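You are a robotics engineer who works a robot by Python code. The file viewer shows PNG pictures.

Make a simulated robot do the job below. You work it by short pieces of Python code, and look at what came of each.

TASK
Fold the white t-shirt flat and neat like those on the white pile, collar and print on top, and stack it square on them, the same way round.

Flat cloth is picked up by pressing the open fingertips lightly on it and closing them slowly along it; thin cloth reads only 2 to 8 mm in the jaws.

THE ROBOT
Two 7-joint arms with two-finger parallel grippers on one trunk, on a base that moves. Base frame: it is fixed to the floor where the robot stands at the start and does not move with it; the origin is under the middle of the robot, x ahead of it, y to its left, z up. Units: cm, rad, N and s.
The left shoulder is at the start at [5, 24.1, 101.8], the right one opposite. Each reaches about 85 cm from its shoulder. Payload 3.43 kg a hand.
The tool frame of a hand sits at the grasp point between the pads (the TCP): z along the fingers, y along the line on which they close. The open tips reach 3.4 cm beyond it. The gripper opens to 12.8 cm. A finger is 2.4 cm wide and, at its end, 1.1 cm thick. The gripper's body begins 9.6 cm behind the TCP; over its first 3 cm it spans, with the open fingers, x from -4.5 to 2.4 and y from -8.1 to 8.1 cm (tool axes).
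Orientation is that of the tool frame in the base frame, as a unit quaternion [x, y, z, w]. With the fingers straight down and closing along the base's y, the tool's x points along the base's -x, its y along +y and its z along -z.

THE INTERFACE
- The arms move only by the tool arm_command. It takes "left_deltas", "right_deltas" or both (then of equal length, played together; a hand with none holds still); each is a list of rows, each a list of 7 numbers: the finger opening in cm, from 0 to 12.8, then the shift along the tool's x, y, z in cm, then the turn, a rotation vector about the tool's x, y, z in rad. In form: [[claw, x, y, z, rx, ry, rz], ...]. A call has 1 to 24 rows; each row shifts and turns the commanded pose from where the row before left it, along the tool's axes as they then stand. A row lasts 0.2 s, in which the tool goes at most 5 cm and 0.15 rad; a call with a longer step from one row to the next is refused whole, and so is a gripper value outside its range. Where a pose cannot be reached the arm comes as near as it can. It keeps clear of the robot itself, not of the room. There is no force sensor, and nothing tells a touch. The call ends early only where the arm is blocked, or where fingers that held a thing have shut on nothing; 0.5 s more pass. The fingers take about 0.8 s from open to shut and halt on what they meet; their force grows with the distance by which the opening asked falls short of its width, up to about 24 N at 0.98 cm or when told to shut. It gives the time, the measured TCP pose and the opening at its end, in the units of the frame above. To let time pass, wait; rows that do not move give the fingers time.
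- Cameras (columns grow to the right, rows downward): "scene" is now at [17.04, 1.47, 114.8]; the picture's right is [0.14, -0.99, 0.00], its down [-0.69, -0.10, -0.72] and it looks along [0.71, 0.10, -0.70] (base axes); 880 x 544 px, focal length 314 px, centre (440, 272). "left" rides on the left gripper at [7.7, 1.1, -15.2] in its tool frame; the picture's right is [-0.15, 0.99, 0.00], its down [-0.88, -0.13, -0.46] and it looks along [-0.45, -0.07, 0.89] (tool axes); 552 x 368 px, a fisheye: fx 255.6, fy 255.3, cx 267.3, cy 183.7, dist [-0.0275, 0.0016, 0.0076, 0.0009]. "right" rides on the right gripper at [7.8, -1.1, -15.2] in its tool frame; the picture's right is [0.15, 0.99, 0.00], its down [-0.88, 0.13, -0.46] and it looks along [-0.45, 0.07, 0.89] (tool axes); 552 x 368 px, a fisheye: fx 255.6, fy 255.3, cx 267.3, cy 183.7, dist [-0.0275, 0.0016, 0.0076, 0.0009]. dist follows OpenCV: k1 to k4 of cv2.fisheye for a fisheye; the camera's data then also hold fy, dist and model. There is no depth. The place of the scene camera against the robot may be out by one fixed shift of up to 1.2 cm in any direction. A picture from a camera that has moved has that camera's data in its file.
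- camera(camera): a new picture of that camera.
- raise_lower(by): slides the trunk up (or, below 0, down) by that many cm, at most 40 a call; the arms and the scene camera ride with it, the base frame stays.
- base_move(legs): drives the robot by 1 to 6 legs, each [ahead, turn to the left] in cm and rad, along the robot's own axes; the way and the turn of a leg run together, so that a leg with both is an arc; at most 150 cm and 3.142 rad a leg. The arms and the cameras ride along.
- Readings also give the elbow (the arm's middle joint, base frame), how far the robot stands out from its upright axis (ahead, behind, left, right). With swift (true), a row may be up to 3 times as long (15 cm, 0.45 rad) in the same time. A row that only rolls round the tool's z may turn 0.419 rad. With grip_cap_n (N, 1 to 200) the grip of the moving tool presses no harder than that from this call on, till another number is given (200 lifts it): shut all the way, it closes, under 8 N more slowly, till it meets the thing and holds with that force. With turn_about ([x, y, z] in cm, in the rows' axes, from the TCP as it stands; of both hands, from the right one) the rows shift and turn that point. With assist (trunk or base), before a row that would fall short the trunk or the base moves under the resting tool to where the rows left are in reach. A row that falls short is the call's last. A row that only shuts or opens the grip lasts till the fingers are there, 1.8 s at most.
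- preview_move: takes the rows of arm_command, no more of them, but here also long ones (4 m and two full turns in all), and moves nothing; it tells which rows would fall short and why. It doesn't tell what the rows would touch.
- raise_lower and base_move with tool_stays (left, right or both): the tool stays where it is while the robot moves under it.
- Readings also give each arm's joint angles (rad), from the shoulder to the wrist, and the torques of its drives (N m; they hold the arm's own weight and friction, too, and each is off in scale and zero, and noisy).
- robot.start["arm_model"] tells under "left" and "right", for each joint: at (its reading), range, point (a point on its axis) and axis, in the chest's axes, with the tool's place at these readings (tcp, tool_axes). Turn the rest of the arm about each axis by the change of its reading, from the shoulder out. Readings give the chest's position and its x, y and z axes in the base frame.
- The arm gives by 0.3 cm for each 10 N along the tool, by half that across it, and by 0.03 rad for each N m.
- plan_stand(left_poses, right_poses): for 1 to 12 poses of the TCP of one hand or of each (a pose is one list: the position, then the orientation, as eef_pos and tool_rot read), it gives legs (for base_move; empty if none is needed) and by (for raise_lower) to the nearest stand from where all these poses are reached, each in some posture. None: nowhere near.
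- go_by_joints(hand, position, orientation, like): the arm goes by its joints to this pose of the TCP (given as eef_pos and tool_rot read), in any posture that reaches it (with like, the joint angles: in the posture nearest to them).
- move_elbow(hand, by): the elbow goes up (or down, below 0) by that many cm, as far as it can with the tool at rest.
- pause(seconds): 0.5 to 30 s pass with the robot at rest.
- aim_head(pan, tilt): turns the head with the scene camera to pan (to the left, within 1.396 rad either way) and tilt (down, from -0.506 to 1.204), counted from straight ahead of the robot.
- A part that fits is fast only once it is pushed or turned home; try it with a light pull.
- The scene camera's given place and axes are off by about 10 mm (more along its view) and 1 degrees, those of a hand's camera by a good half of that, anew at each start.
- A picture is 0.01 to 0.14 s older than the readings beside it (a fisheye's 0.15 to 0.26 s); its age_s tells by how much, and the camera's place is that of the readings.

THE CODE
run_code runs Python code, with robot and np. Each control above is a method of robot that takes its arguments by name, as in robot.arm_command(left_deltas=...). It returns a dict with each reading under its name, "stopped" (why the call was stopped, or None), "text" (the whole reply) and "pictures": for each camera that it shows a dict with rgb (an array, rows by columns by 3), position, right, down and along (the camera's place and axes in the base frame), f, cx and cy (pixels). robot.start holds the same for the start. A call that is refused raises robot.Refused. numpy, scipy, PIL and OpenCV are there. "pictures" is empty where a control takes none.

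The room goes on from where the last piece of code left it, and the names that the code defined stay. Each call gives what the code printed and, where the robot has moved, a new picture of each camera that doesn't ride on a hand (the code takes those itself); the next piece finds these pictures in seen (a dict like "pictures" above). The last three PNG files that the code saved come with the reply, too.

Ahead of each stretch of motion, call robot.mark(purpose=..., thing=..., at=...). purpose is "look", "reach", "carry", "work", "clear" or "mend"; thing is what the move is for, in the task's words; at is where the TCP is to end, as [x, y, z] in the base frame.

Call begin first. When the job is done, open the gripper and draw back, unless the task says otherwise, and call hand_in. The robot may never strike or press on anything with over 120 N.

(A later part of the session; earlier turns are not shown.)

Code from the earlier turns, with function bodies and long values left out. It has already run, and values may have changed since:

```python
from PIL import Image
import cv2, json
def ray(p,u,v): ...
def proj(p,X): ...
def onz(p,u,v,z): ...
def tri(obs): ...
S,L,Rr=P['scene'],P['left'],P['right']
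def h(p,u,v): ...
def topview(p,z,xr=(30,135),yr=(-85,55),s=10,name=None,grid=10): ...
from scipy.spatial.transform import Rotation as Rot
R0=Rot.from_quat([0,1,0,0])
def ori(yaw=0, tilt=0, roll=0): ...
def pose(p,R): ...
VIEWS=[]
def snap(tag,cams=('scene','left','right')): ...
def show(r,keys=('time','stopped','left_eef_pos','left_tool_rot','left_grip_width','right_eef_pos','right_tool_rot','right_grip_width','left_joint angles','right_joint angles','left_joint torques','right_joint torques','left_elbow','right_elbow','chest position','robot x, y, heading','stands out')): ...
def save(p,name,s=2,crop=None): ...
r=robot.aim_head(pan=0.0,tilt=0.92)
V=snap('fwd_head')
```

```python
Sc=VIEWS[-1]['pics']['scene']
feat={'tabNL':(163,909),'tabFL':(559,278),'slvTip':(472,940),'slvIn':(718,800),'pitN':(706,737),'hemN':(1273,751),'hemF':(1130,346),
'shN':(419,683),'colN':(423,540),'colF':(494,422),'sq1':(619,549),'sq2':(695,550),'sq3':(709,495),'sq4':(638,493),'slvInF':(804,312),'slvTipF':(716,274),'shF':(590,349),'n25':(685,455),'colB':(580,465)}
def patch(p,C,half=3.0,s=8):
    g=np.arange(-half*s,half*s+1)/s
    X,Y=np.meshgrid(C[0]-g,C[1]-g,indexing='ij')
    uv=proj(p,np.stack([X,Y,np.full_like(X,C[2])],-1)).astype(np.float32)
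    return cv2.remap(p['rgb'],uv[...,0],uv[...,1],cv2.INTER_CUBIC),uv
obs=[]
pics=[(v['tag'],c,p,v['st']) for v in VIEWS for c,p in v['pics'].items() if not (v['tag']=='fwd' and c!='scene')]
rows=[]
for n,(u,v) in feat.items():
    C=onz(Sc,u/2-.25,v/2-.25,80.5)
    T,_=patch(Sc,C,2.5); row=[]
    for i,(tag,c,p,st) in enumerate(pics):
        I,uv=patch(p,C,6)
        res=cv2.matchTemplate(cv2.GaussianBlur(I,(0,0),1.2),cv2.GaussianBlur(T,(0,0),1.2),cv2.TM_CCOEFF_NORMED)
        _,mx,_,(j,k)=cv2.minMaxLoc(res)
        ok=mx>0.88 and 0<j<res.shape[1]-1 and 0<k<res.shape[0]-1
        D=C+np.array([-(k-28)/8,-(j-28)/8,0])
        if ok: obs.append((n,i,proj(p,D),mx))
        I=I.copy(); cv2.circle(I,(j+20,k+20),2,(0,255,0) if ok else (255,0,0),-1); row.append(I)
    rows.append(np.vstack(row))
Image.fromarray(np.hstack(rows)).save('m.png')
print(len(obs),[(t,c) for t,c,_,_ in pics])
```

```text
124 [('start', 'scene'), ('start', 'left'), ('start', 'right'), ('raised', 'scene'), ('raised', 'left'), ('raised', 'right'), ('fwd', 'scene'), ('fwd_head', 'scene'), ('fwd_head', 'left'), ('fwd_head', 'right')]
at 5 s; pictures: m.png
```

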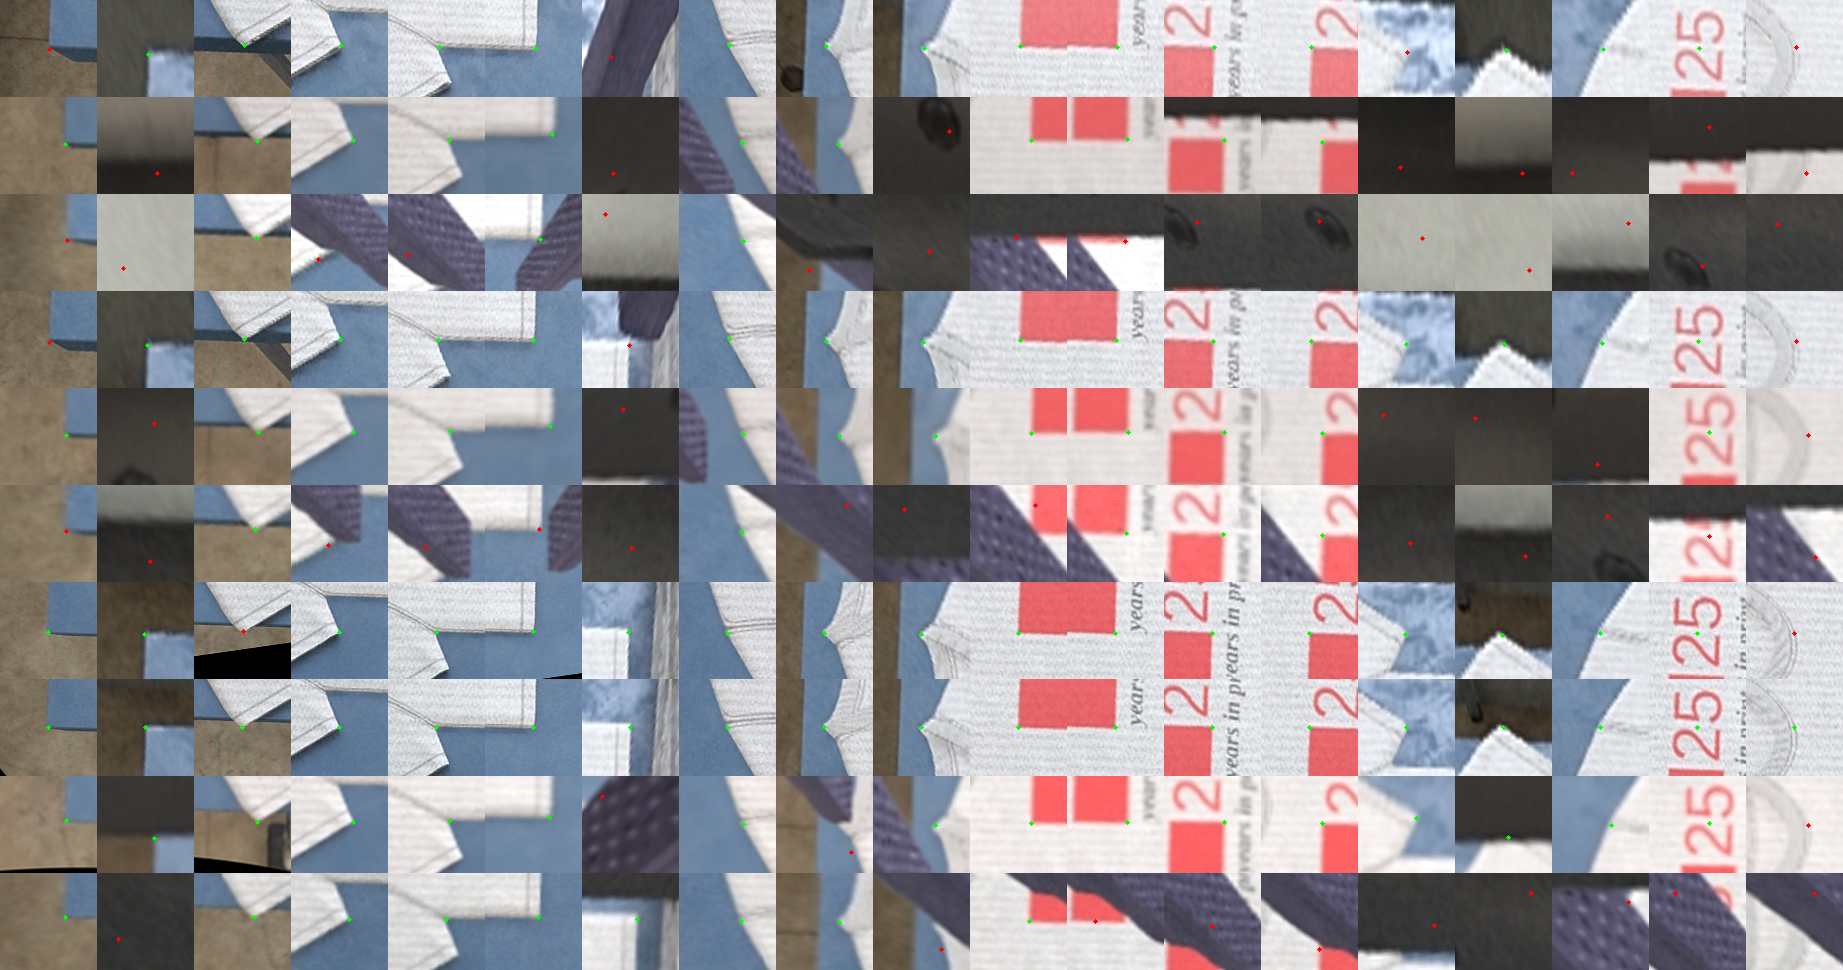

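```python
from scipy.optimize import least_squares
obs=[o for o in obs if not(o[0]=='slvTipF' and o[1]==8) and o[0]!='colB']
CAL={c:np.zeros(6) for c in('scene','left','right')}
def corr(p,c,cal=None):
    e=CAL[c] if cal is None else cal
    M=np.stack([p['right'],p['down'],p['along']],1)
    M2=M@Rot.from_rotvec(e[3:]).as_matrix()
    q=dict(p); q['position']=p['position']+M@e[:3]; q['right'],q['down'],q['along']=M2.T
    return q
names=sorted({o[0] for o in obs})
X0=np.array([onz(Sc,feat[n][0]/2,feat[n][1]/2,80.5) for n in names])
cn=['scene','left','right']
def res(x):
    cal={c:x[6*i:6*i+6] for i,c in enumerate(cn)}
    X=x[18:].reshape(-1,3); pp=[corr(p,c,cal[c]) for _,c,p,_ in pics]
    r=[]
    for n,i,uv,mx in obs: r+=list((proj(pp[i],X[names.index(n)])-uv)/0.5)
    r+=list(cal['scene'][:3]/0.8)+list(cal['scene'][3:]/0.012)
    for c in('left','right'): r+=list(cal[c][:3]/0.35)+list(cal[c][3:]/0.006)
    sq=[X[names.index(n),2] for n in('sq1','sq2','sq3','sq4','n25')]
    r+=list((np.array(sq)-np.mean(sq))/0.1)
    r+=[(X[names.index('tabNL'),2]-X[names.index('tabFL'),2])/0.1]
    return np.array(r)
sol=least_squares(res,np.r_[np.zeros(18),X0.ravel()],loss='soft_l1')
for i,c in enumerate(cn): CAL[c]=sol.x[6*i:6*i+6]; print(c,CAL[c][:3],np.degrees(CAL[c][3:]))
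cov=np.linalg.inv(sol.jac.T@sol.jac); sd=np.sqrt(np.diag(cov))[18:].reshape(-1,3)
PT=dict(zip(names,sol.x[18:].reshape(-1,3)))
for n,s_ in zip(names,sd): print(n,PT[n],s_)
print('rms px',np.sqrt(np.mean(res(sol.x)[:2*len(obs)]**2))*.5)
topview(corr(Sc,'scene'),80.5,name='top.png',xr=(35,125),yr=(-75,50),s=12);
save(Sc,'pile.png',6,(550,115,800,285))
```

```text
scene [0.4  0.07 0.26] [ 0.3   0.28 -0.85]
left [ 0.06 -0.2  -0.04] [0.26 0.34 0.09]
right [ 0.29  0.19 -0.64] [-0.    0.03 -0.56]
colF [86.55 39.9  80.84] [0.27 0.31 0.33]
colN [70.81 40.36 80.82] [0.18 0.29 0.29]
hemF [101.27 -30.73  81.01] [0.76 0.45 0.64]
hemN [ 52.23 -29.5   81.08] [0.14 0.26 0.3 ]
n25 [81.79 18.87 81.04] [0.18 0.27 0.28]
pitN [52.91 11.74 80.9 ] [0.13 0.25 0.26]
shF [99.42 33.47 80.86] [0.33 0.31 0.35]
shN [56.87 34.36 81.02] [0.14 0.26 0.26]
slvIn [48.41 10.14 81.18] [0.13 0.25 0.26]
slvInF [107.41   8.92  81.04] [0.45 0.28 0.41]
slvTip [40.22 23.69 81.  ] [0.13 0.25 0.25]
slvTipF [115.76  21.28  81.19] [0.77 0.35 0.48]
sq1 [69.9  22.43 81.03] [0.15 0.26 0.27]
sq2 [69.88 15.69 81.03] [0.15 0.26 0.27]
sq3 [76.44 15.54 81.04] [0.16 0.26 0.27]
sq4 [76.57 22.32 81.04] [0.17 0.26 0.27]
tabFL [115.37  42.36  80.5 ] [0.41 0.34 0.31]
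tabNL [41.81 43.75 80.49] [0.14 0.29 0.3 ]
rms px 0.26660686475246026
at 5 s; pictures: top.png, pile.png
```

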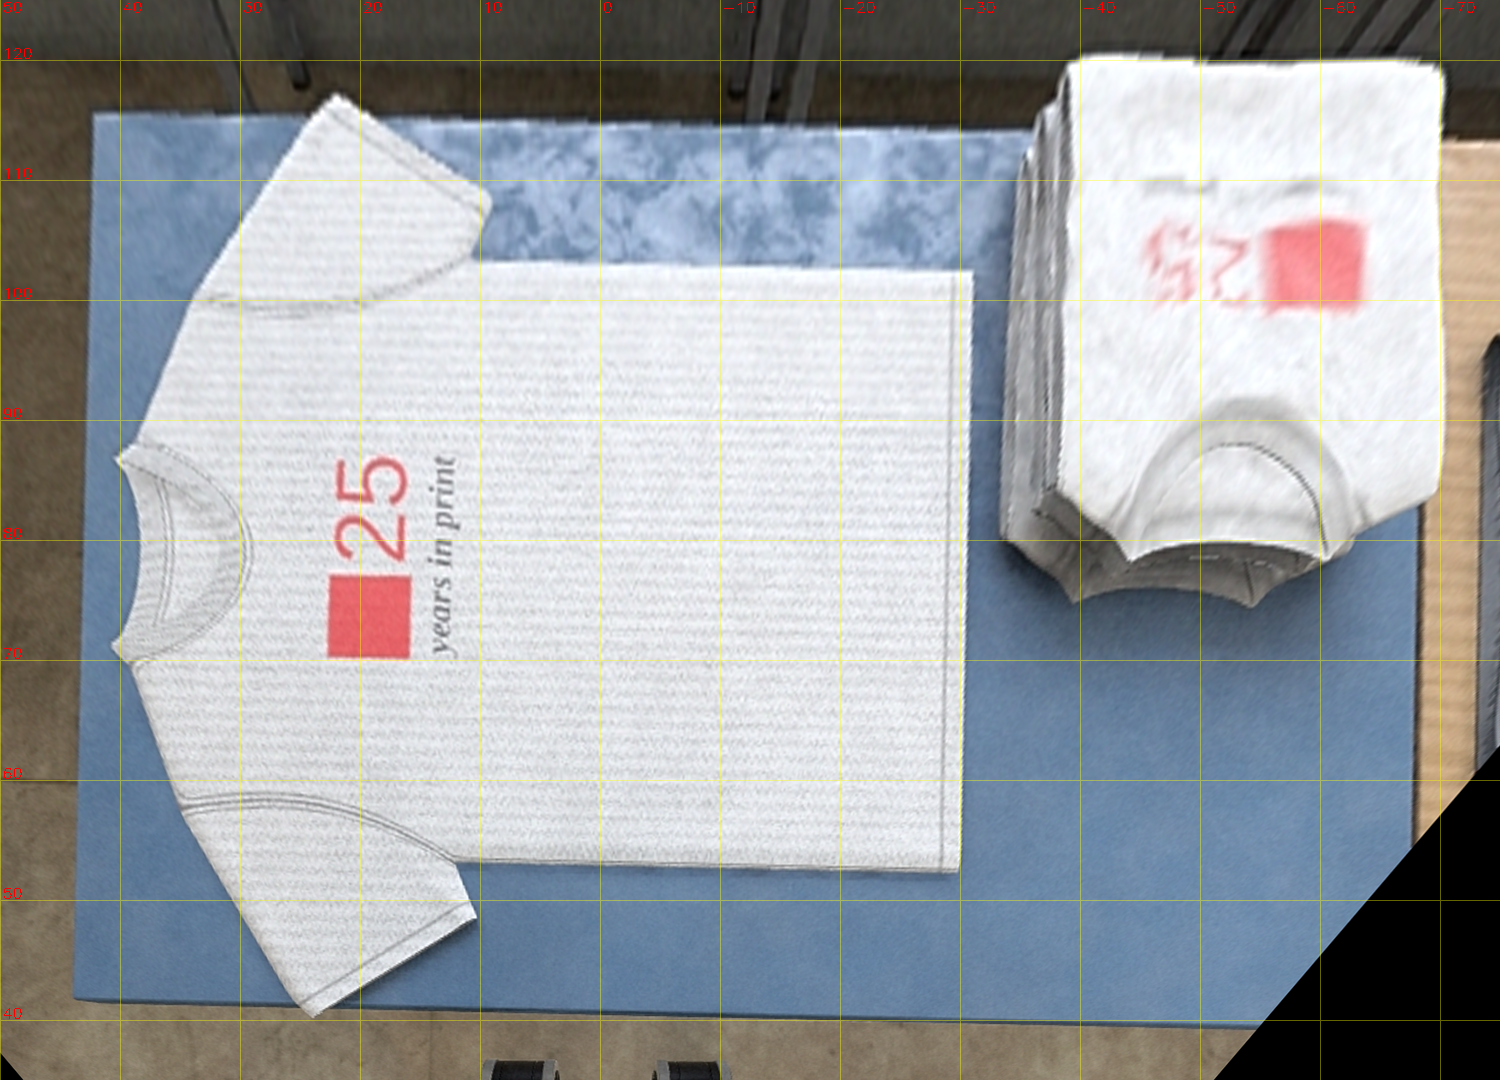

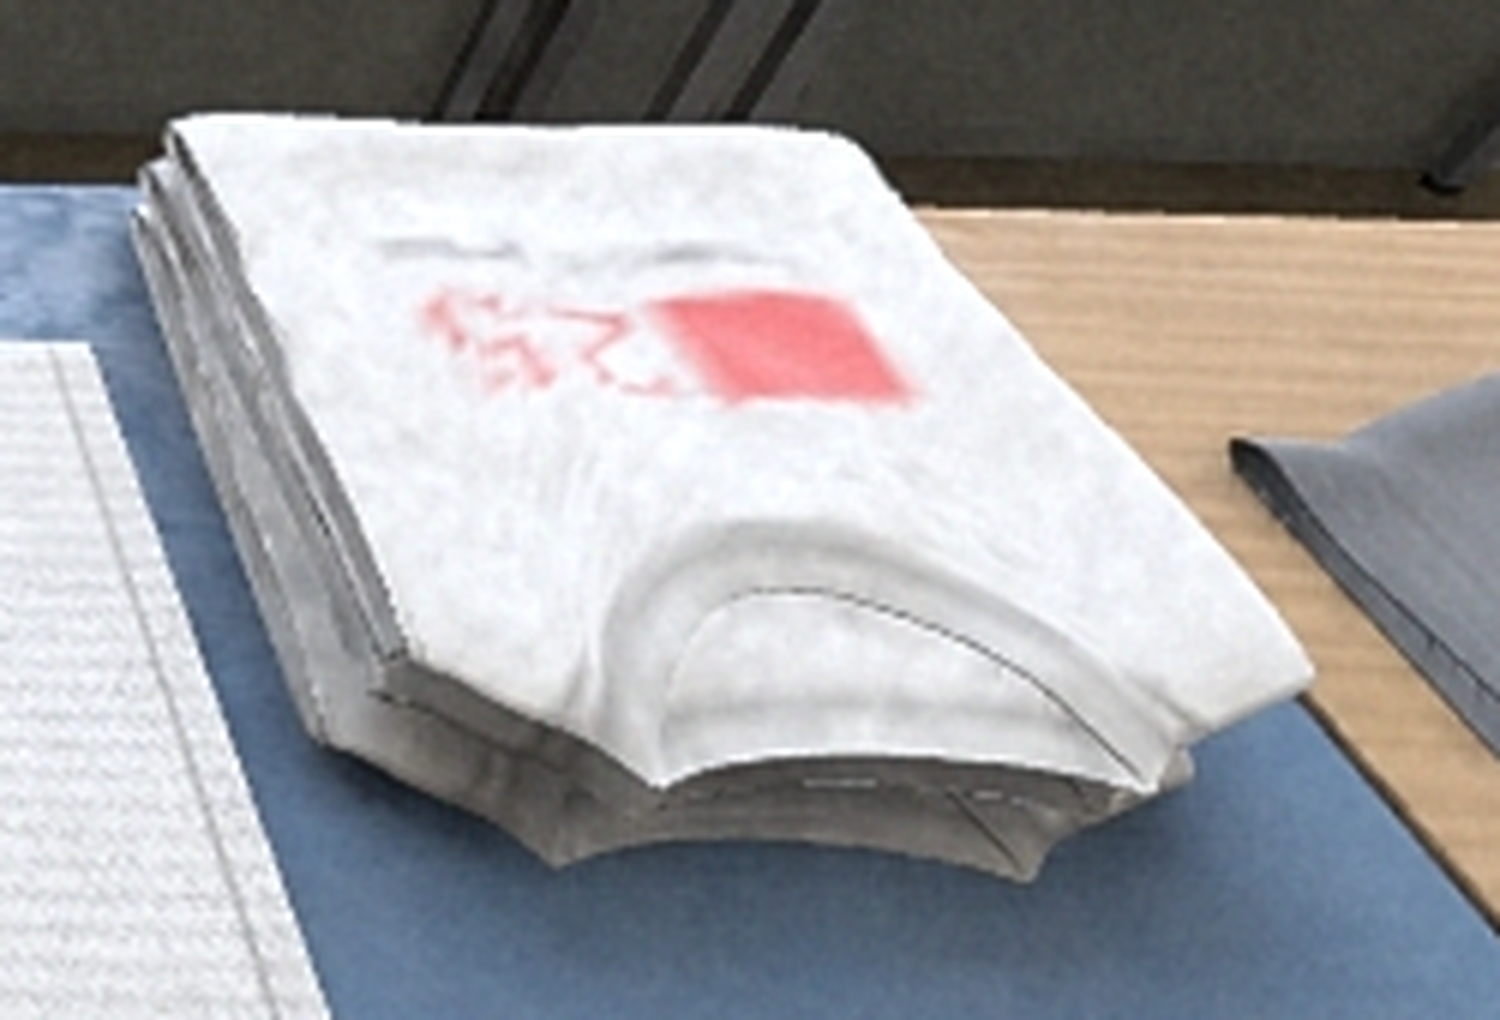

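```python
S0=corr(VIEWS[0]['pics']['scene'],'scene'); S1=corr(Sc,'scene')
pp={'colL':((655,615),(660,785)),'colR':((1185,660),(1148,790)),'NL':((390,490),(405,652)),'NR':((1365,575),(1315,680)),'FR':((840,195),(850,138)),'sq':((925,367),(918,403)),'botL':((545,712),(556,868)),'botR':((1052,768),(1030,882)),'botNL':((290,600),(316,738))}
for n,(a,b) in pp.items():
    print(n,tri([(S0,600+a[0]/6-.5,100+a[1]/6-.5),(S1,550+b[0]/6-.5,115+b[1]/6-.5)]))
topview(S1,85.5,name='top.png',xr=(65,120),yr=(-72,-22),s=16,grid=5);
AM=robot.start['arm_model']
def fk(hand,q,allp=False):
    m=AM[hand]; R=np.eye(3); t=np.zeros(3); pts=[];axs=[]
    for i in range(7):
        p=R@np.array(m['point'][i])+t; a=R@np.array(m['axis'][i]); a/=np.linalg.norm(a)
        pts.append(p);axs.append(a)
        Ri=Rot.from_rotvec(a*(q[i]-m['at'][i])).as_matrix()
        R=Ri@R; t=Ri@(t-p)+p
    tcp=R@np.array(m['tcp'])+t; Rt=R@np.array(m['tool_axes']).T
    return (tcp,Rt,pts,axs) if allp else (tcp,Rt)
def ik(hand,pos,R,chest,q0,yaw=0):
    Rz=Rot.from_rotvec([0,0,yaw]).as_matrix()
    p=Rz.T@(np.array(pos)-chest); Rm=Rz.T@R.as_matrix(); rg=np.array(AM[hand]['range'])
    q0=np.clip(q0,rg[:,0]+.02,rg[:,1]-.02)
    def f(q):
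        a,b=fk(hand,q); return np.r_[a-p,20*Rot.from_matrix(b@Rm.T).as_rotvec(),0.03*(q-q0)]
    s=least_squares(f,q0,bounds=(rg[:,0]+.01,rg[:,1]-.01))
    return s.x,np.linalg.norm(s.fun[:3]),np.linalg.norm(s.fun[3:6])/20
print(fk('left',r['left_joint angles']))
```

```text
colL (array([ 74.54, -40.29,  84.66]), [0.03, 0.03])
colR (array([ 74.58, -55.01,  84.66]), [0.02, 0.02])
NL (array([ 78.71, -33.42,  86.01]), [0.04, 0.04])
NR (array([ 77.66, -60.59,  86.31]), [0.0, 0.0])
FR (array([107.57, -60.46,  86.83]), [0.09, 0.09])
sq (array([ 91.08, -55.3 ,  86.36]), [0.04, 0.04])
botL (array([ 74.15, -38.81,  81.23]), [0.03, 0.03])
botR (array([ 73.98, -53.66,  81.02]), [0.06, 0.06])
botNL (array([ 79.26, -32.61,  81.62]), [0.05, 0.05])
(array([38.29, 21.91,  8.28]), array([[-1., -0., -0.],
       [-0.,  1., -0.],
       [ 0., -0., -1.]]))
at 5 s; pictures: top.png
```

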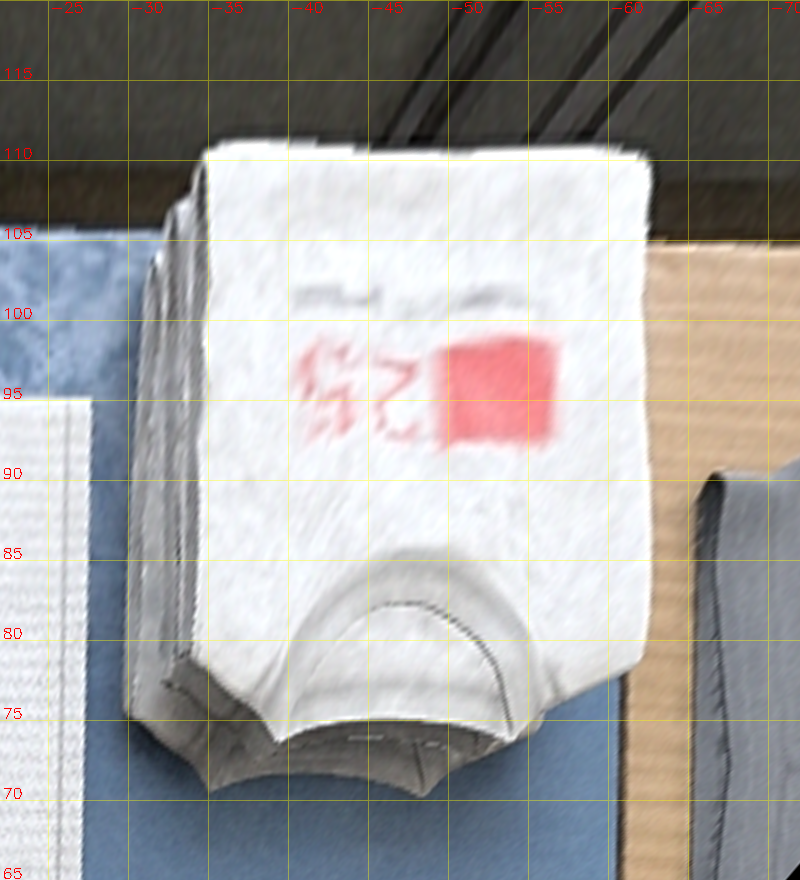

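```python
from scipy.spatial.transform import Slerp
ST={}
def state():
    r=robot.camera(camera='left'); ST.update({k:v for k,v in r.items() if k not in('pictures','text')}); return ST
CMD={}
def sync():
    s=state()
    for hnd in('left','right'):
        g=CMD[hnd][2] if hnd in CMD else min(12.8,s[hnd+'_grip_width'])
        CMD[hnd]=(np.array(s[hnd+'_eef_pos'],float),Rot.from_quat(s[hnd+'_tool_rot']),g)
def rows_of(start,wps):
    p,R,_=start; out=[]
    for q,Q,g in wps:
        out.append([float(np.clip(g,0,12.8))]+list(map(float,R.inv().apply(np.array(q)-p)))+list(map(float,(R.inv()*Q).as_rotvec())))
        p,R=np.array(q,float),Q
    return out
def preview(Lw=None,Rw=None):
    kw={}
    if Lw: kw['left_deltas']=rows_of(CMD['left'],Lw)
    if Rw: kw['right_deltas']=rows_of(CMD['right'],Rw)
    r=robot.preview_move(**kw); print(r['text']); return r
def play(Lw=None,Rw=None,**extra):
    n=len(Lw or Rw); r=None
    for i in range(0,n,24):
        kw={}
        if Lw: kw['left_deltas']=rows_of(CMD['left'],Lw[i:i+24])
        if Rw: kw['right_deltas']=rows_of(CMD['right'],Rw[i:i+24])
        r=robot.arm_command(**kw,**extra)
        ST.update({k:v for k,v in r.items() if k not in('pictures','text')})
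        for hnd,w in(('left',Lw),('right',Rw)):
            if w:
                q=w[i:i+24][-1]; CMD[hnd]=(np.array(q[0],float),q[1],q[2])
        if r['stopped']: print('STOPPED',r['stopped'],r['text']); break
    return r
def rep():
    for hnd in('left','right'):
        p=np.array(ST[hnd+'_eef_pos']); Q=Rot.from_quat(ST[hnd+'_tool_rot'])
        print(hnd,'pos',p,'err',p-CMD[hnd][0],'roterr(deg)',np.degrees((Q*CMD[hnd][1].inv()).as_rotvec()),'grip',ST[hnd+'_grip_width'])
        print('   q',ST[hnd+'_joint angles'],'tau',ST[hnd+'_joint torques'],'elbow',ST[hnd+'_elbow'])
    print('t',ST['time'],'chest',ST['chest position'])
def ease(n,a=1.0):
    t=np.arange(1,n+1)/n; return (1-a)*t+a*(3*t**2-2*t**3)
def seg(a,b,n,e=1.0,via=None):
    sl=Slerp([0,1],Rot.concatenate([a[1],b[1]])); out=[]
    for s in ease(n,e):
        s=min(s,1.0)
        p=(1-s)*np.array(a[0])+s*np.array(b[0]) if via is None else (1-s)**2*np.array(a[0])+2*s*(1-s)*np.array(via)+s*s*np.array(b[0])
        out.append((p,sl(s),(1-s)*a[2]+s*b[2]))
    return out
sync()
ZT=80.5; TIP=3.4
def oL(t=0): return ori(90-1.3,t)
def oR(t=0): return ori(-90-1.3,t)
pL=np.array([64.3,34.7]); pR=np.array([62.9,-27.6])
def both(dx,hh,t=0,g=0,sp=0):
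    z=ZT+hh; tv=np.array([np.sin(np.radians(t)),0,-np.cos(np.radians(t))])*TIP
    return (np.array([pL[0]+dx,pL[1]+sp,z])-tv,oL(t),g),(np.array([pR[0]+dx,pR[1]-sp,z])-tv,oR(t),g)
for tl in (0,20,30):
    K=[both(0,7,0,5.5),both(0,0,0,5.5),both(4,14),both(15,26.5),both(3,14,tl/2),both(-11,1.5,tl),both(-15,10,tl)]
    preview([k[0] for k in K],[k[1] for k in K])
```

```text
Traceback (most recent call last):
  File "code9", line 51, in <module>
    sync()
    ~~~~^^
  File "code9", line 10, in sync
    g=CMD[hnd][2] if hnd in CMD else min(12.8,s[hnd+'_grip_width'])
                                              ~^^^^^^^^^^^^^^^^^^^
KeyError: 'left_grip_width'
at 5 s; pictures: none, as the robot has not moved
```

```python
print(VIEWS[-1]['st'])
ST.update({k:v for k,v in r.items() if k not in('pictures','text')})
def state(): return ST
def upd(r): ST.update({k:v for k,v in r.items() if k not in('pictures','text')}); return r
def snap(tag,cams=('scene','left','right')):
    out={c:robot.camera(camera=c)['pictures'][c] for c in cams}
    VIEWS.append(dict(tag=tag,pics=out,st=dict(ST))); return out
sync()
ZT=80.5; TIP=3.4
def oL(t=0): return ori(90-1.3,t)
def oR(t=0): return ori(-90-1.3,t)
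pL=np.array([64.3,34.7]); pR=np.array([62.9,-27.6])
def both(dx,hh,t=0,g=0,sp=0):
    z=ZT+hh; tv=np.array([np.sin(np.radians(t)),0,-np.cos(np.radians(t))])*TIP
    return (np.array([pL[0]+dx,pL[1]+sp,z])-tv,oL(t),g),(np.array([pR[0]+dx,pR[1]-sp,z])-tv,oR(t),g)
print(CMD)
for tl in (0,20,30):
    K=[both(0,7,0,5.5),both(0,0,0,5.5),both(4,14),both(15,26.5),both(3,14,tl/2),both(-11,1.5,tl),both(-15,10,tl)]
    preview([k[0] for k in K],[k[1] for k in K])
```

```text
{'stopped': None, 'taken': ''}
{'left': (array([ 58.29,  21.75, 123.03]), Rotation.from_matrix(array([[-1.,  0., -0.],
                            [ 0.,  1., -0.],
                            [-0., -0., -1.]])), 12.8), 'right': (array([ 55.2 , -12.1 , 121.14]), Rotation.from_matrix(array([[-1.,  0.,  0.],
                            [ 0.,  1.,  0.],
                            [ 0.,  0., -1.]])), 12.8)}
every row is in reach
left hand would fall short: row 7 (row 7: joint 4 at its end (1 is at the shoulder); short by 8.9 cm and 0.0 rad; the last pose is in reach with the trunk moved by -15.0 cm; with assist the robot looks for a place from which the rows are in reach)
right hand would fall short: row 6, 7 (row 6: joint 4 at its end (1 is at the shoulder); short by 4.4 cm and 0.035 rad; the last pose is in reach with the trunk moved by -20.0 cm; with assist the robot looks for a place from which the rows are in reach)
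left hand would fall short: row 6, 7 (row 6: joint 4 at its end (1 is at the shoulder); short by 4.2 cm and 0.052 rad; the last pose is in reach with the trunk moved by -20.0 cm; with assist the robot looks for a place from which the rows are in reach)
right hand would fall short: row 6, 7 (row 6: joint 4 at its end (1 is at the shoulder); short by 8.5 cm and 0.122 rad; the last pose is in reach with the trunk moved by -25.0 cm; with assist the robot looks for a place from which the rows are in reach)
at 5 s; pictures: scene
```

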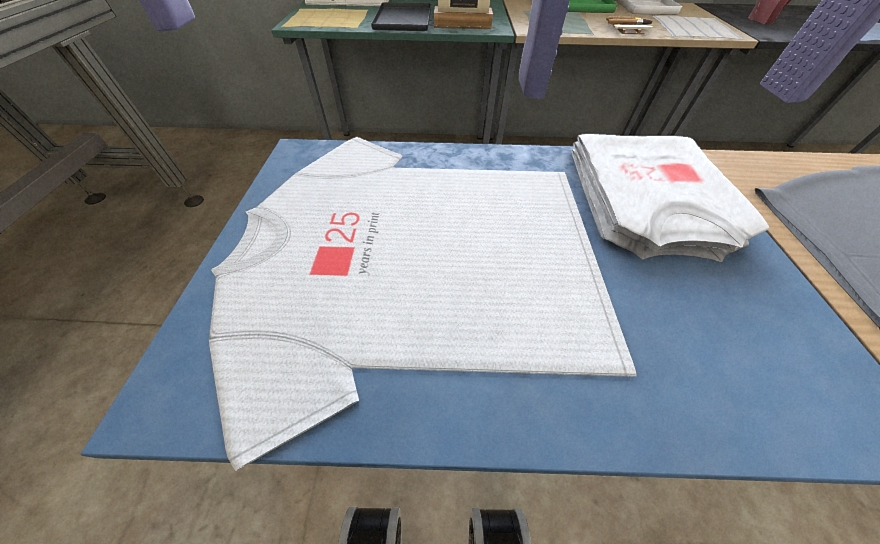

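```python
a,b=both(0,5,0,5.5)
robot.mark(purpose='reach',thing='white t-shirt (near fold line at shoulder and hem)',at=[64.3,34.7,83.9])
Lw=seg(CMD['left'],a,18,via=[64,34,108]); Rw=seg(CMD['right'],b,18,via=[62.5,-27,108])
print(np.abs(np.array(rows_of(CMD['left'],Lw))[:,1:]).max(0))
play(Lw,Rw); rep()
V=snap('hover1'); save(V['left'],'l.png'); save(V['right'],'r.png')
```

```text
[1.15 1.16 2.86 0.   0.   0.13]
left pos [64.31 34.69 88.9 ] err [ 0.01 -0.01  0.  ] roterr(deg) [0.08 0.08 0.17] grip 5.5
   q [1.993, 1.087, -2.178, 1.815, -1.436, 1.307, -0.937] tau [11.48, -2.85, 5.53, -1.09, 0.07, 0.13, -0.04] elbow [40.1, 50.7, 120.1]
right pos [ 62.87 -27.6   88.92] err [-0.03  0.    0.02] roterr(deg) [-0.08 -0.24 -0.16] grip 5.5
   q [2.0, 0.942, -2.183, 1.927, -1.422, 1.248, -0.667] tau [9.18, -2.96, 6.0, -0.77, 0.05, -0.03, -0.12] elbow [43.1, -48.3, 121.7]
t 9.1 chest [19.99, -0.01, 114.64]
at 9 s; pictures: scene, l.png, r.png
```

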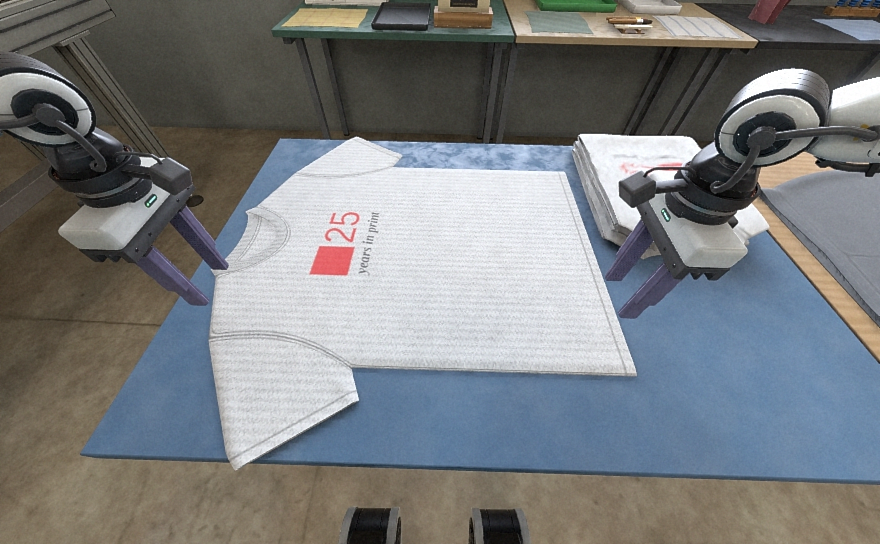

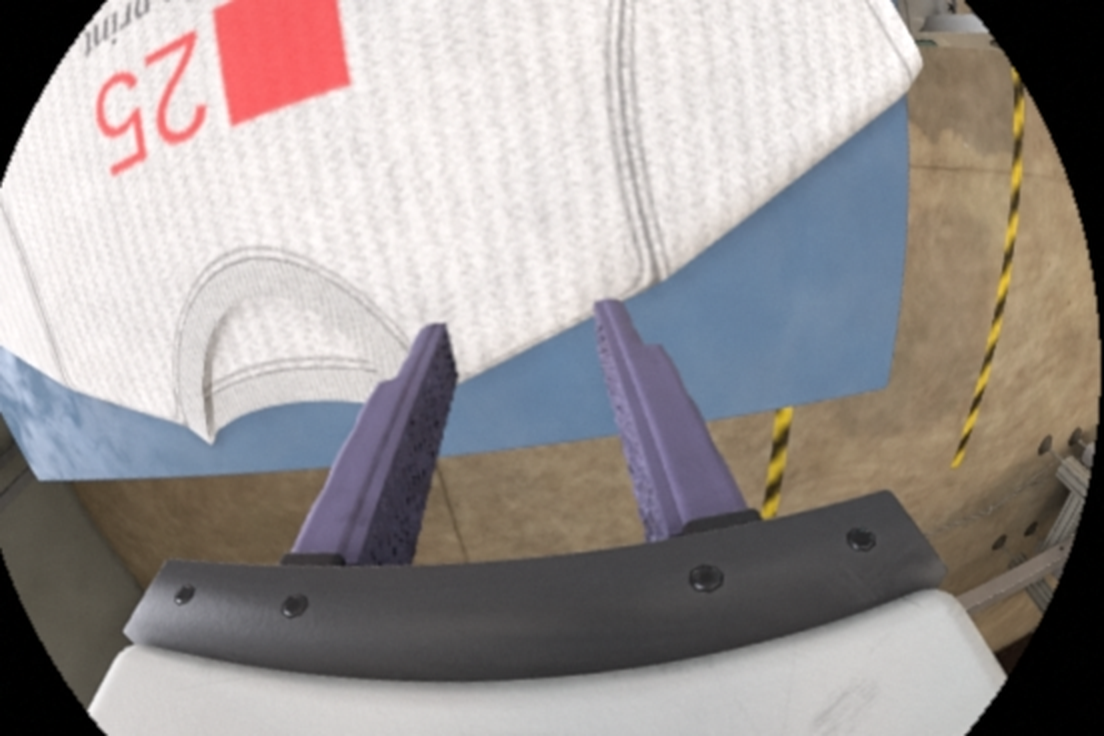

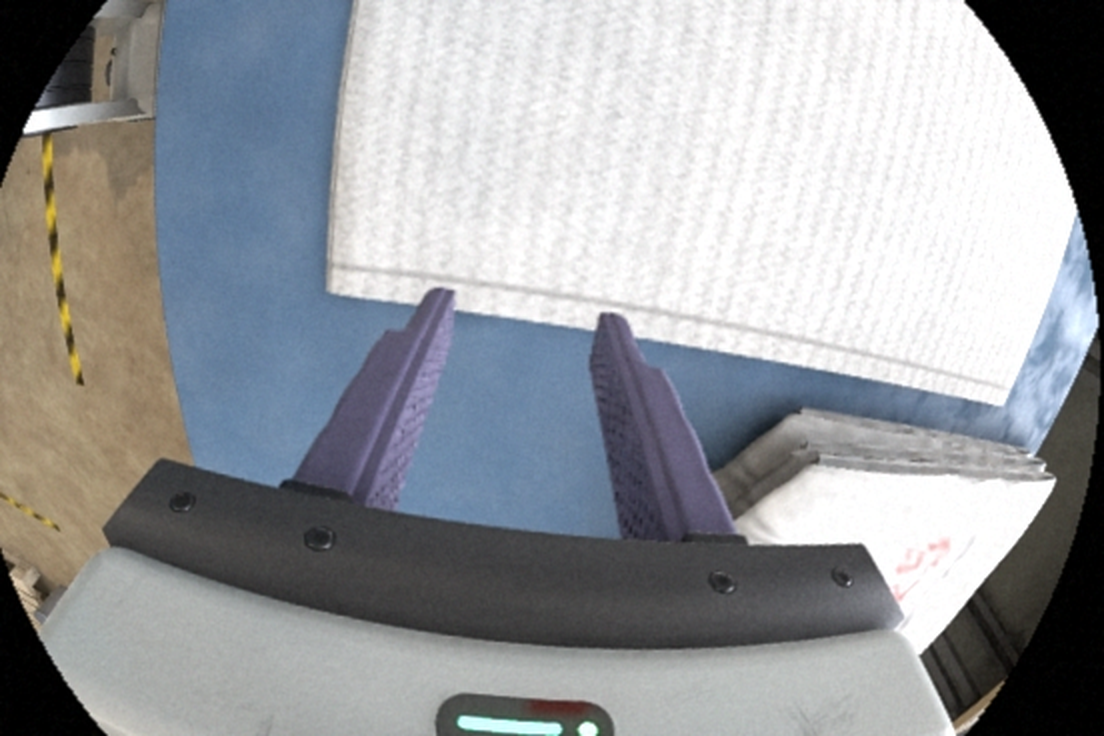

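```python
for c in('left','right'): pics.append(('hover1',c,V[c],None))
iL,iR=len(pics)-2,len(pics)-1
def uv2(u,v): return np.array([u/2-.25,v/2-.25])
new=[('sq1',iL,uv2(351,85)),('sq4',iL,uv2(231,126)),('sq3',iL,uv2(212,11)),('colF',iL,uv2(212,444)),('tabNL',iL,uv2(889,386)),('tabFL',iL,uv2(40,480)),('shN',iL,uv2(660,281)),
('hemN',iR,uv2(327,292)),('hemF',iR,uv2(1004,406))]
for n,i,uv in new: print(n,proj(corr(pics[i][2],pics[i][1]),PT[n])-uv)
obs+= [(n,i,uv,1) for n,i,uv in new]
tips={'left':[(5.5,-1,446,324),(5.5,1,595,302),(12.8,-1,358,338),(12.8,1,688,290)],'right':[(5.5,-1,455,291),(5.5,1,599,314),(12.8,-1,364,279),(12.8,1,688,328)]}
HP={c:(np.array(ST[c+'_eef_pos']),Rot.from_quat(ST[c+'_tool_rot'])) for c in('left','right')}
def res2(x):
    r=list(res(x[:-2])); tx,tz=x[-2:]
    for k,c in((1,'left'),(2,'right')):
        p=corr(V1[c],c,x[6*k:6*k+6])
        for g,s,u,v in tips[c]:
            r+=list((proj(p,HP[c][0]+HP[c][1].apply([tx,s*g/2,tz]))-uv2(u,v))/1.0)
    r+=[(tx-1.1)/.2,(tz-3.3)/.1]
    return np.array(r)
V1=V
sol=least_squares(res2,np.r_[sol.x[:18+3*len(names)],1.1,3.3],loss='soft_l1')
for i,c in enumerate(cn): CAL[c]=sol.x[6*i:6*i+6]; print(c,CAL[c][:3],np.degrees(CAL[c][3:]))
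cov=np.linalg.inv(sol.jac.T@sol.jac); sd=np.sqrt(np.diag(cov))[18:-2].reshape(-1,3)
PT=dict(zip(names,sol.x[18:-2].reshape(-1,3)))
for n,s_ in zip(names,sd): print(n,PT[n],s_)
print(sol.x[-2:],res2(sol.x)[-18:])
topview(corr(V['left'],'left'),PT['sq1'][2],name='l.png',xr=(50,80),yr=(22,46),s=25,grid=2);
topview(corr(V['right'],'right'),PT['sq1'][2],name='r.png',xr=(48,78),yr=(-38,-14),s=25,grid=2);
```

```text
sq1 [ 4.96 -4.94]
sq4 [ 4.34 -4.46]
sq3 [ 4.93 -6.57]
colF [-0.88 -3.01]
tabNL [ 2.11 -0.94]
tabFL [-0.38 -0.94]
shN [10.19 -4.92]
hemN [-1.76  5.97]
hemF [-4.53  2.18]
scene [0.11 0.16 0.8 ] [ 0.3   0.14 -0.85]
left [ 0.29 -0.29  0.36] [0.2  0.58 0.09]
right [0.29 0.02 0.08] [-0.23  0.36 -0.57]
colF [86.87 40.52 80.32] [0.25 0.16 0.28]
colN [71.08 40.88 80.37] [0.15 0.14 0.24]
hemF [100.98 -29.97  81.08] [0.76 0.35 0.64]
hemN [ 52.6  -29.12  80.46] [0.08 0.08 0.22]
n25 [82.1  19.36 80.54] [0.14 0.08 0.21]
pitN [53.17 12.16 80.44] [0.07 0.06 0.2 ]
shF [99.76 34.03 80.37] [0.31 0.16 0.3 ]
shN [57.27 34.99 80.34] [0.1  0.09 0.21]
slvIn [48.66 10.55 80.73] [0.07 0.06 0.2 ]
slvInF [107.79   9.43  80.5 ] [0.46 0.11 0.38]
slvTip [40.46 24.11 80.51] [0.06 0.07 0.19]
slvTipF [116.03  21.81  80.73] [0.76 0.22 0.44]
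sq1 [70.19 22.92 80.53] [0.08 0.06 0.2 ]
sq2 [70.16 16.15 80.55] [0.1  0.07 0.2 ]
sq3 [76.87 16.07 80.46] [0.11 0.07 0.21]
sq4 [76.88 22.8  80.56] [0.1  0.06 0.2 ]
tabFL [115.29  42.79  80.17] [0.39 0.18 0.24]
tabNL [41.98 44.05 80.19] [0.07 0.12 0.23]
[1.17 3.08] [-0.55  0.12 -3.11  0.84 -0.06  0.15 -2.61  1.03  0.98 -0.18 -0.15 -1.04
  0.98 -0.01 -0.93 -0.53  0.36 -2.21]
at 9 s; pictures: l.png, r.png
```

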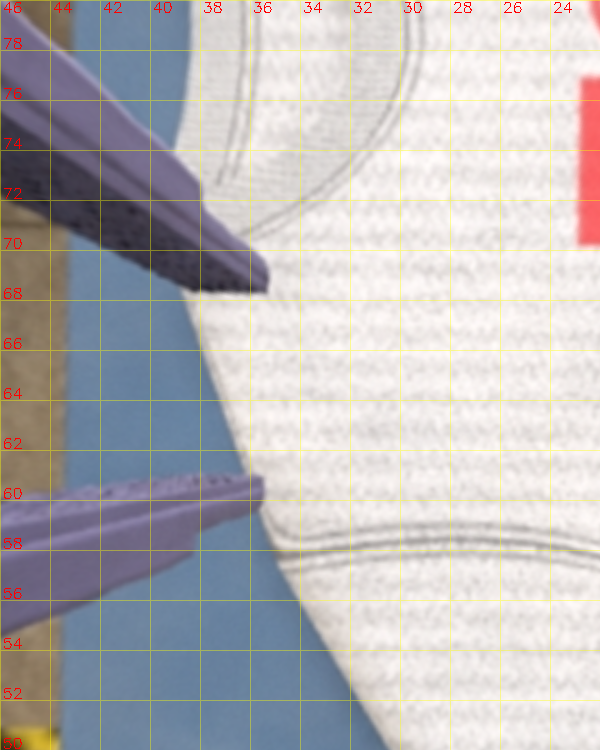

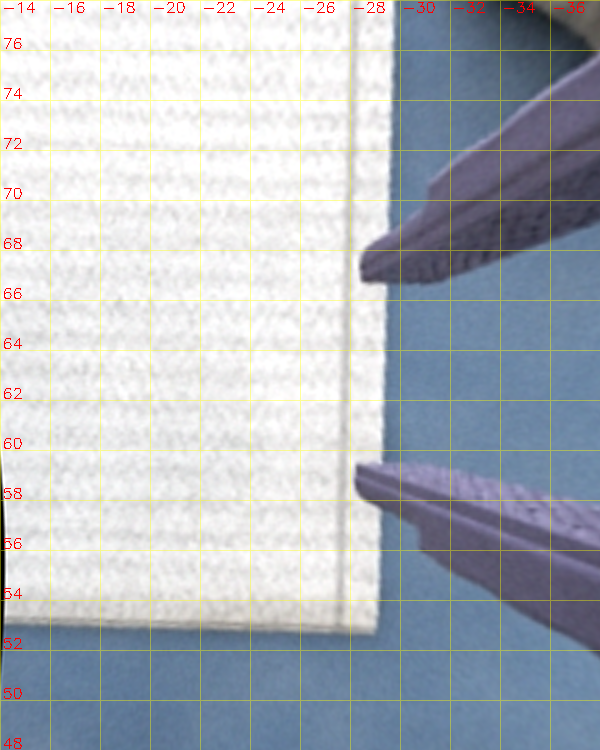

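```python
def jac(hand,q):
    tcp,Rt,pts,axs=fk(hand,q,True)
    return np.array([np.r_[np.cross(a,(tcp-p)/100),a] for p,a in zip(pts,axs)]).T
def force(hand,ref):
    J=jac(hand,ST[hand+'_joint angles'])[:3]
    d=np.array(ST[hand+'_joint torques'])-np.array(ref[hand+'_joint torques'])
    return -np.linalg.lstsq(J.T,d,rcond=None)[0]   # force on the tool, chest axes
ZT=80.1
pL=np.array([64.6,34.7]); pR=np.array([63.2,-27.2])
a,b=both(0,0.7,0,5.5)
play(seg(CMD['left'],a,4),seg(CMD['right'],b,4)); rep(); REF=dict(ST)
for hh in (0.25,-0.1):
    a,b=both(0,hh,0,5.5); play([a],[b]); rep(); f=[force(x,REF) for x in('left','right')]; print(hh,f)
    if max(f[0][2],f[1][2])>5: break
V=snap('press1'); save(V['left'],'l.png'); save(V['right'],'r.png')
```

```text
left pos [64.64 34.72 84.2 ] err [0.04 0.02 0.  ] roterr(deg) [ 0.16 -0.    0.  ] grip 5.5
   q [1.836, 1.07, -2.142, 1.777, -1.511, 1.218, -0.93] tau [12.26, -0.92, 4.83, 0.05, -0.03, -0.09, -0.01] elbow [41.2, 50.4, 118.1]
right pos [ 63.21 -27.23  84.21] err [ 0.01 -0.03  0.01] roterr(deg) [-0.08 -0.24  0.  ] grip 5.5
   q [1.838, 0.923, -2.143, 1.89, -1.529, 1.182, -0.639] tau [10.25, -1.42, 6.12, -0.14, 0.07, 0.02, -0.13] elbow [44.5, -47.9, 119.1]
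t 10.4 chest [19.98, -0.01, 114.84]
left pos [64.62 34.73 83.79] err [0.02 0.03 0.04] roterr(deg) [0.08 0.08 0.  ] grip 5.5
   q [1.826, 1.068, -2.143, 1.773, -1.517, 1.21, -0.929] tau [11.58, -0.9, 4.97, 0.12, -0.09, -0.07, -0.01] elbow [41.3, 50.4, 117.9]
right pos [ 63.22 -27.25  83.83] err [ 0.02 -0.05  0.08] roterr(deg) [-0.08 -0.24  0.  ] grip 5.5
   q [1.829, 0.92, -2.145, 1.887, -1.536, 1.173, -0.637] tau [9.95, -2.05, 6.04, -0.39, 0.16, 0.02, -0.15] elbow [44.5, -47.9, 118.9]
t 11.0 chest [19.98, -0.02, 114.84]
0.25 [array([-0.25,  0.35,  1.24]), array([-0.95, -0.89,  1.63])]
left pos [64.62 34.72 83.66] err [0.02 0.02 0.26] roterr(deg) [ 0.08 -0.08  0.  ] grip 5.5
   q [1.82, 1.068, -2.143, 1.772, -1.52, 1.204, -0.929] tau [9.12, -1.79, 4.04, -0.34, -0.04, -0.26, -0.05] elbow [41.3, 50.4, 117.9]
right pos [ 63.22 -27.24  83.7 ] err [ 0.02 -0.04  0.3 ] roterr(deg) [-0.17 -0.32  0.  ] grip 5.5
   q [1.824, 0.918, -2.145, 1.883, -1.539, 1.169, -0.637] tau [7.81, -2.06, 4.99, -0.33, 0.16, -0.15, -0.18] elbow [44.6, -47.8, 118.9]
t 11.5 chest [19.89, -0.02, 114.87]
-0.1 [array([-3.13,  1.78,  9.09]), array([-1.56, -1.56,  7.23])]
at 12 s; pictures: scene, l.png, r.png
```

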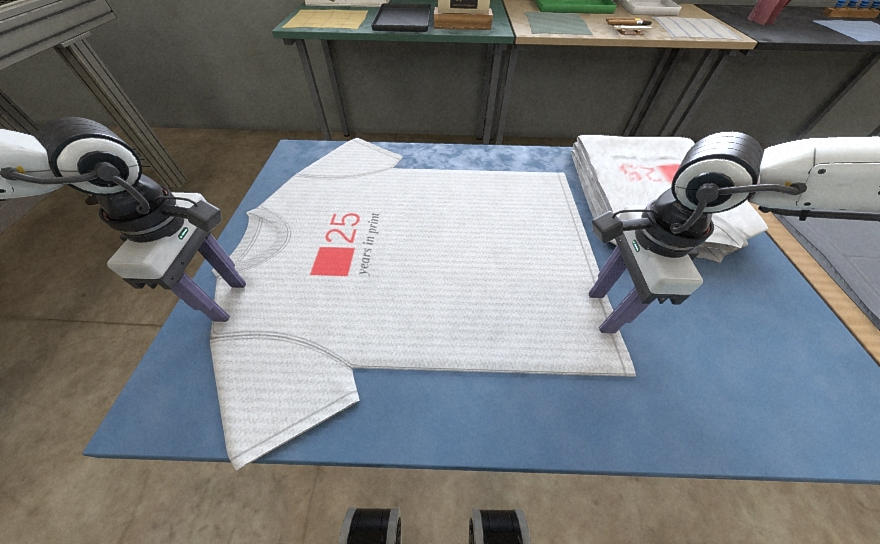

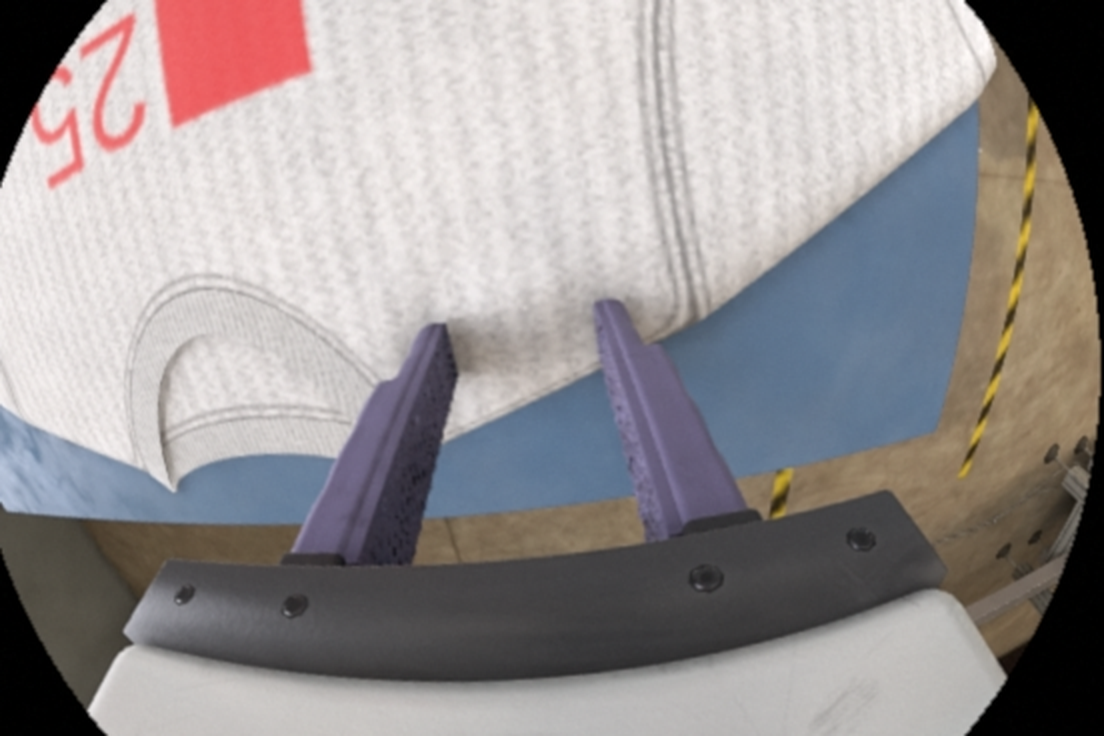

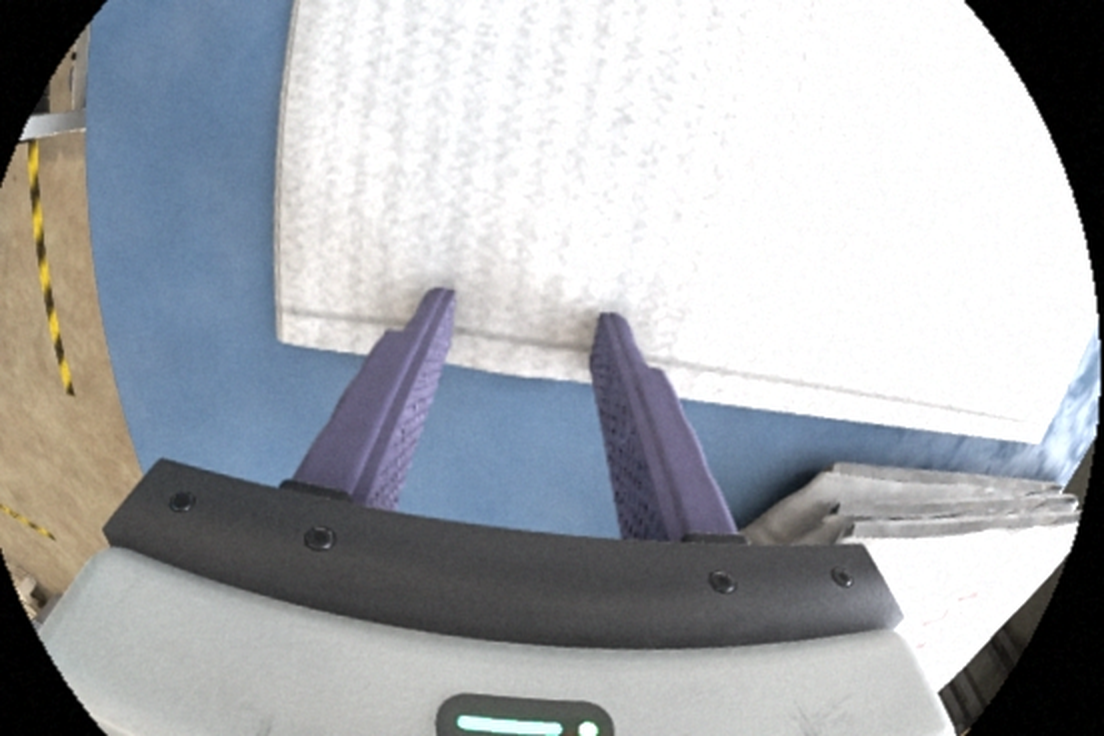

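```python
robot.mark(purpose='work',thing='white t-shirt (pinch the near fold line)',at=[64.6,34.7,83.4])
gs=[5.0,4.5,4.0,3.5,3.0,2.5,2.0,1.5,1.0,0.5,0,0,0]
K=[both(0,-0.1+0.1*min(1,i/8),0,g) for i,g in enumerate(gs)]
play([k[0] for k in K],[k[1] for k in K]); rep(); print([force(x,REF) for x in('left','right')])
V=snap('pinch1'); save(V['left'],'l.png'); save(V['right'],'r.png')
```

```text
left pos [64.63 34.68 83.69] err [ 0.03 -0.02  0.19] roterr(deg) [-0.09 -0.4  -0.16] grip 0.67
   q [1.82, 1.073, -2.138, 1.777, -1.524, 1.203, -0.93] tau [10.28, -1.31, 3.89, -0.42, -0.16, 0.06, -0.04] elbow [41.2, 50.5, 117.8]
right pos [ 63.28 -27.19  83.71] err [0.08 0.01 0.21] roterr(deg) [ 0.16 -0.   -0.16] grip 0.62
   q [1.819, 0.918, -2.138, 1.878, -1.531, 1.175, -0.642] tau [8.4, -1.63, 4.89, 0.12, 0.22, -0.01, -0.13] elbow [44.7, -47.8, 118.8]
t 30.9 chest [19.93, -0.03, 114.84]
[array([-1.66,  0.21,  5.74]), array([ 0.2 , -0.65,  4.64])]
at 31 s; pictures: scene, l.png, r.png
```

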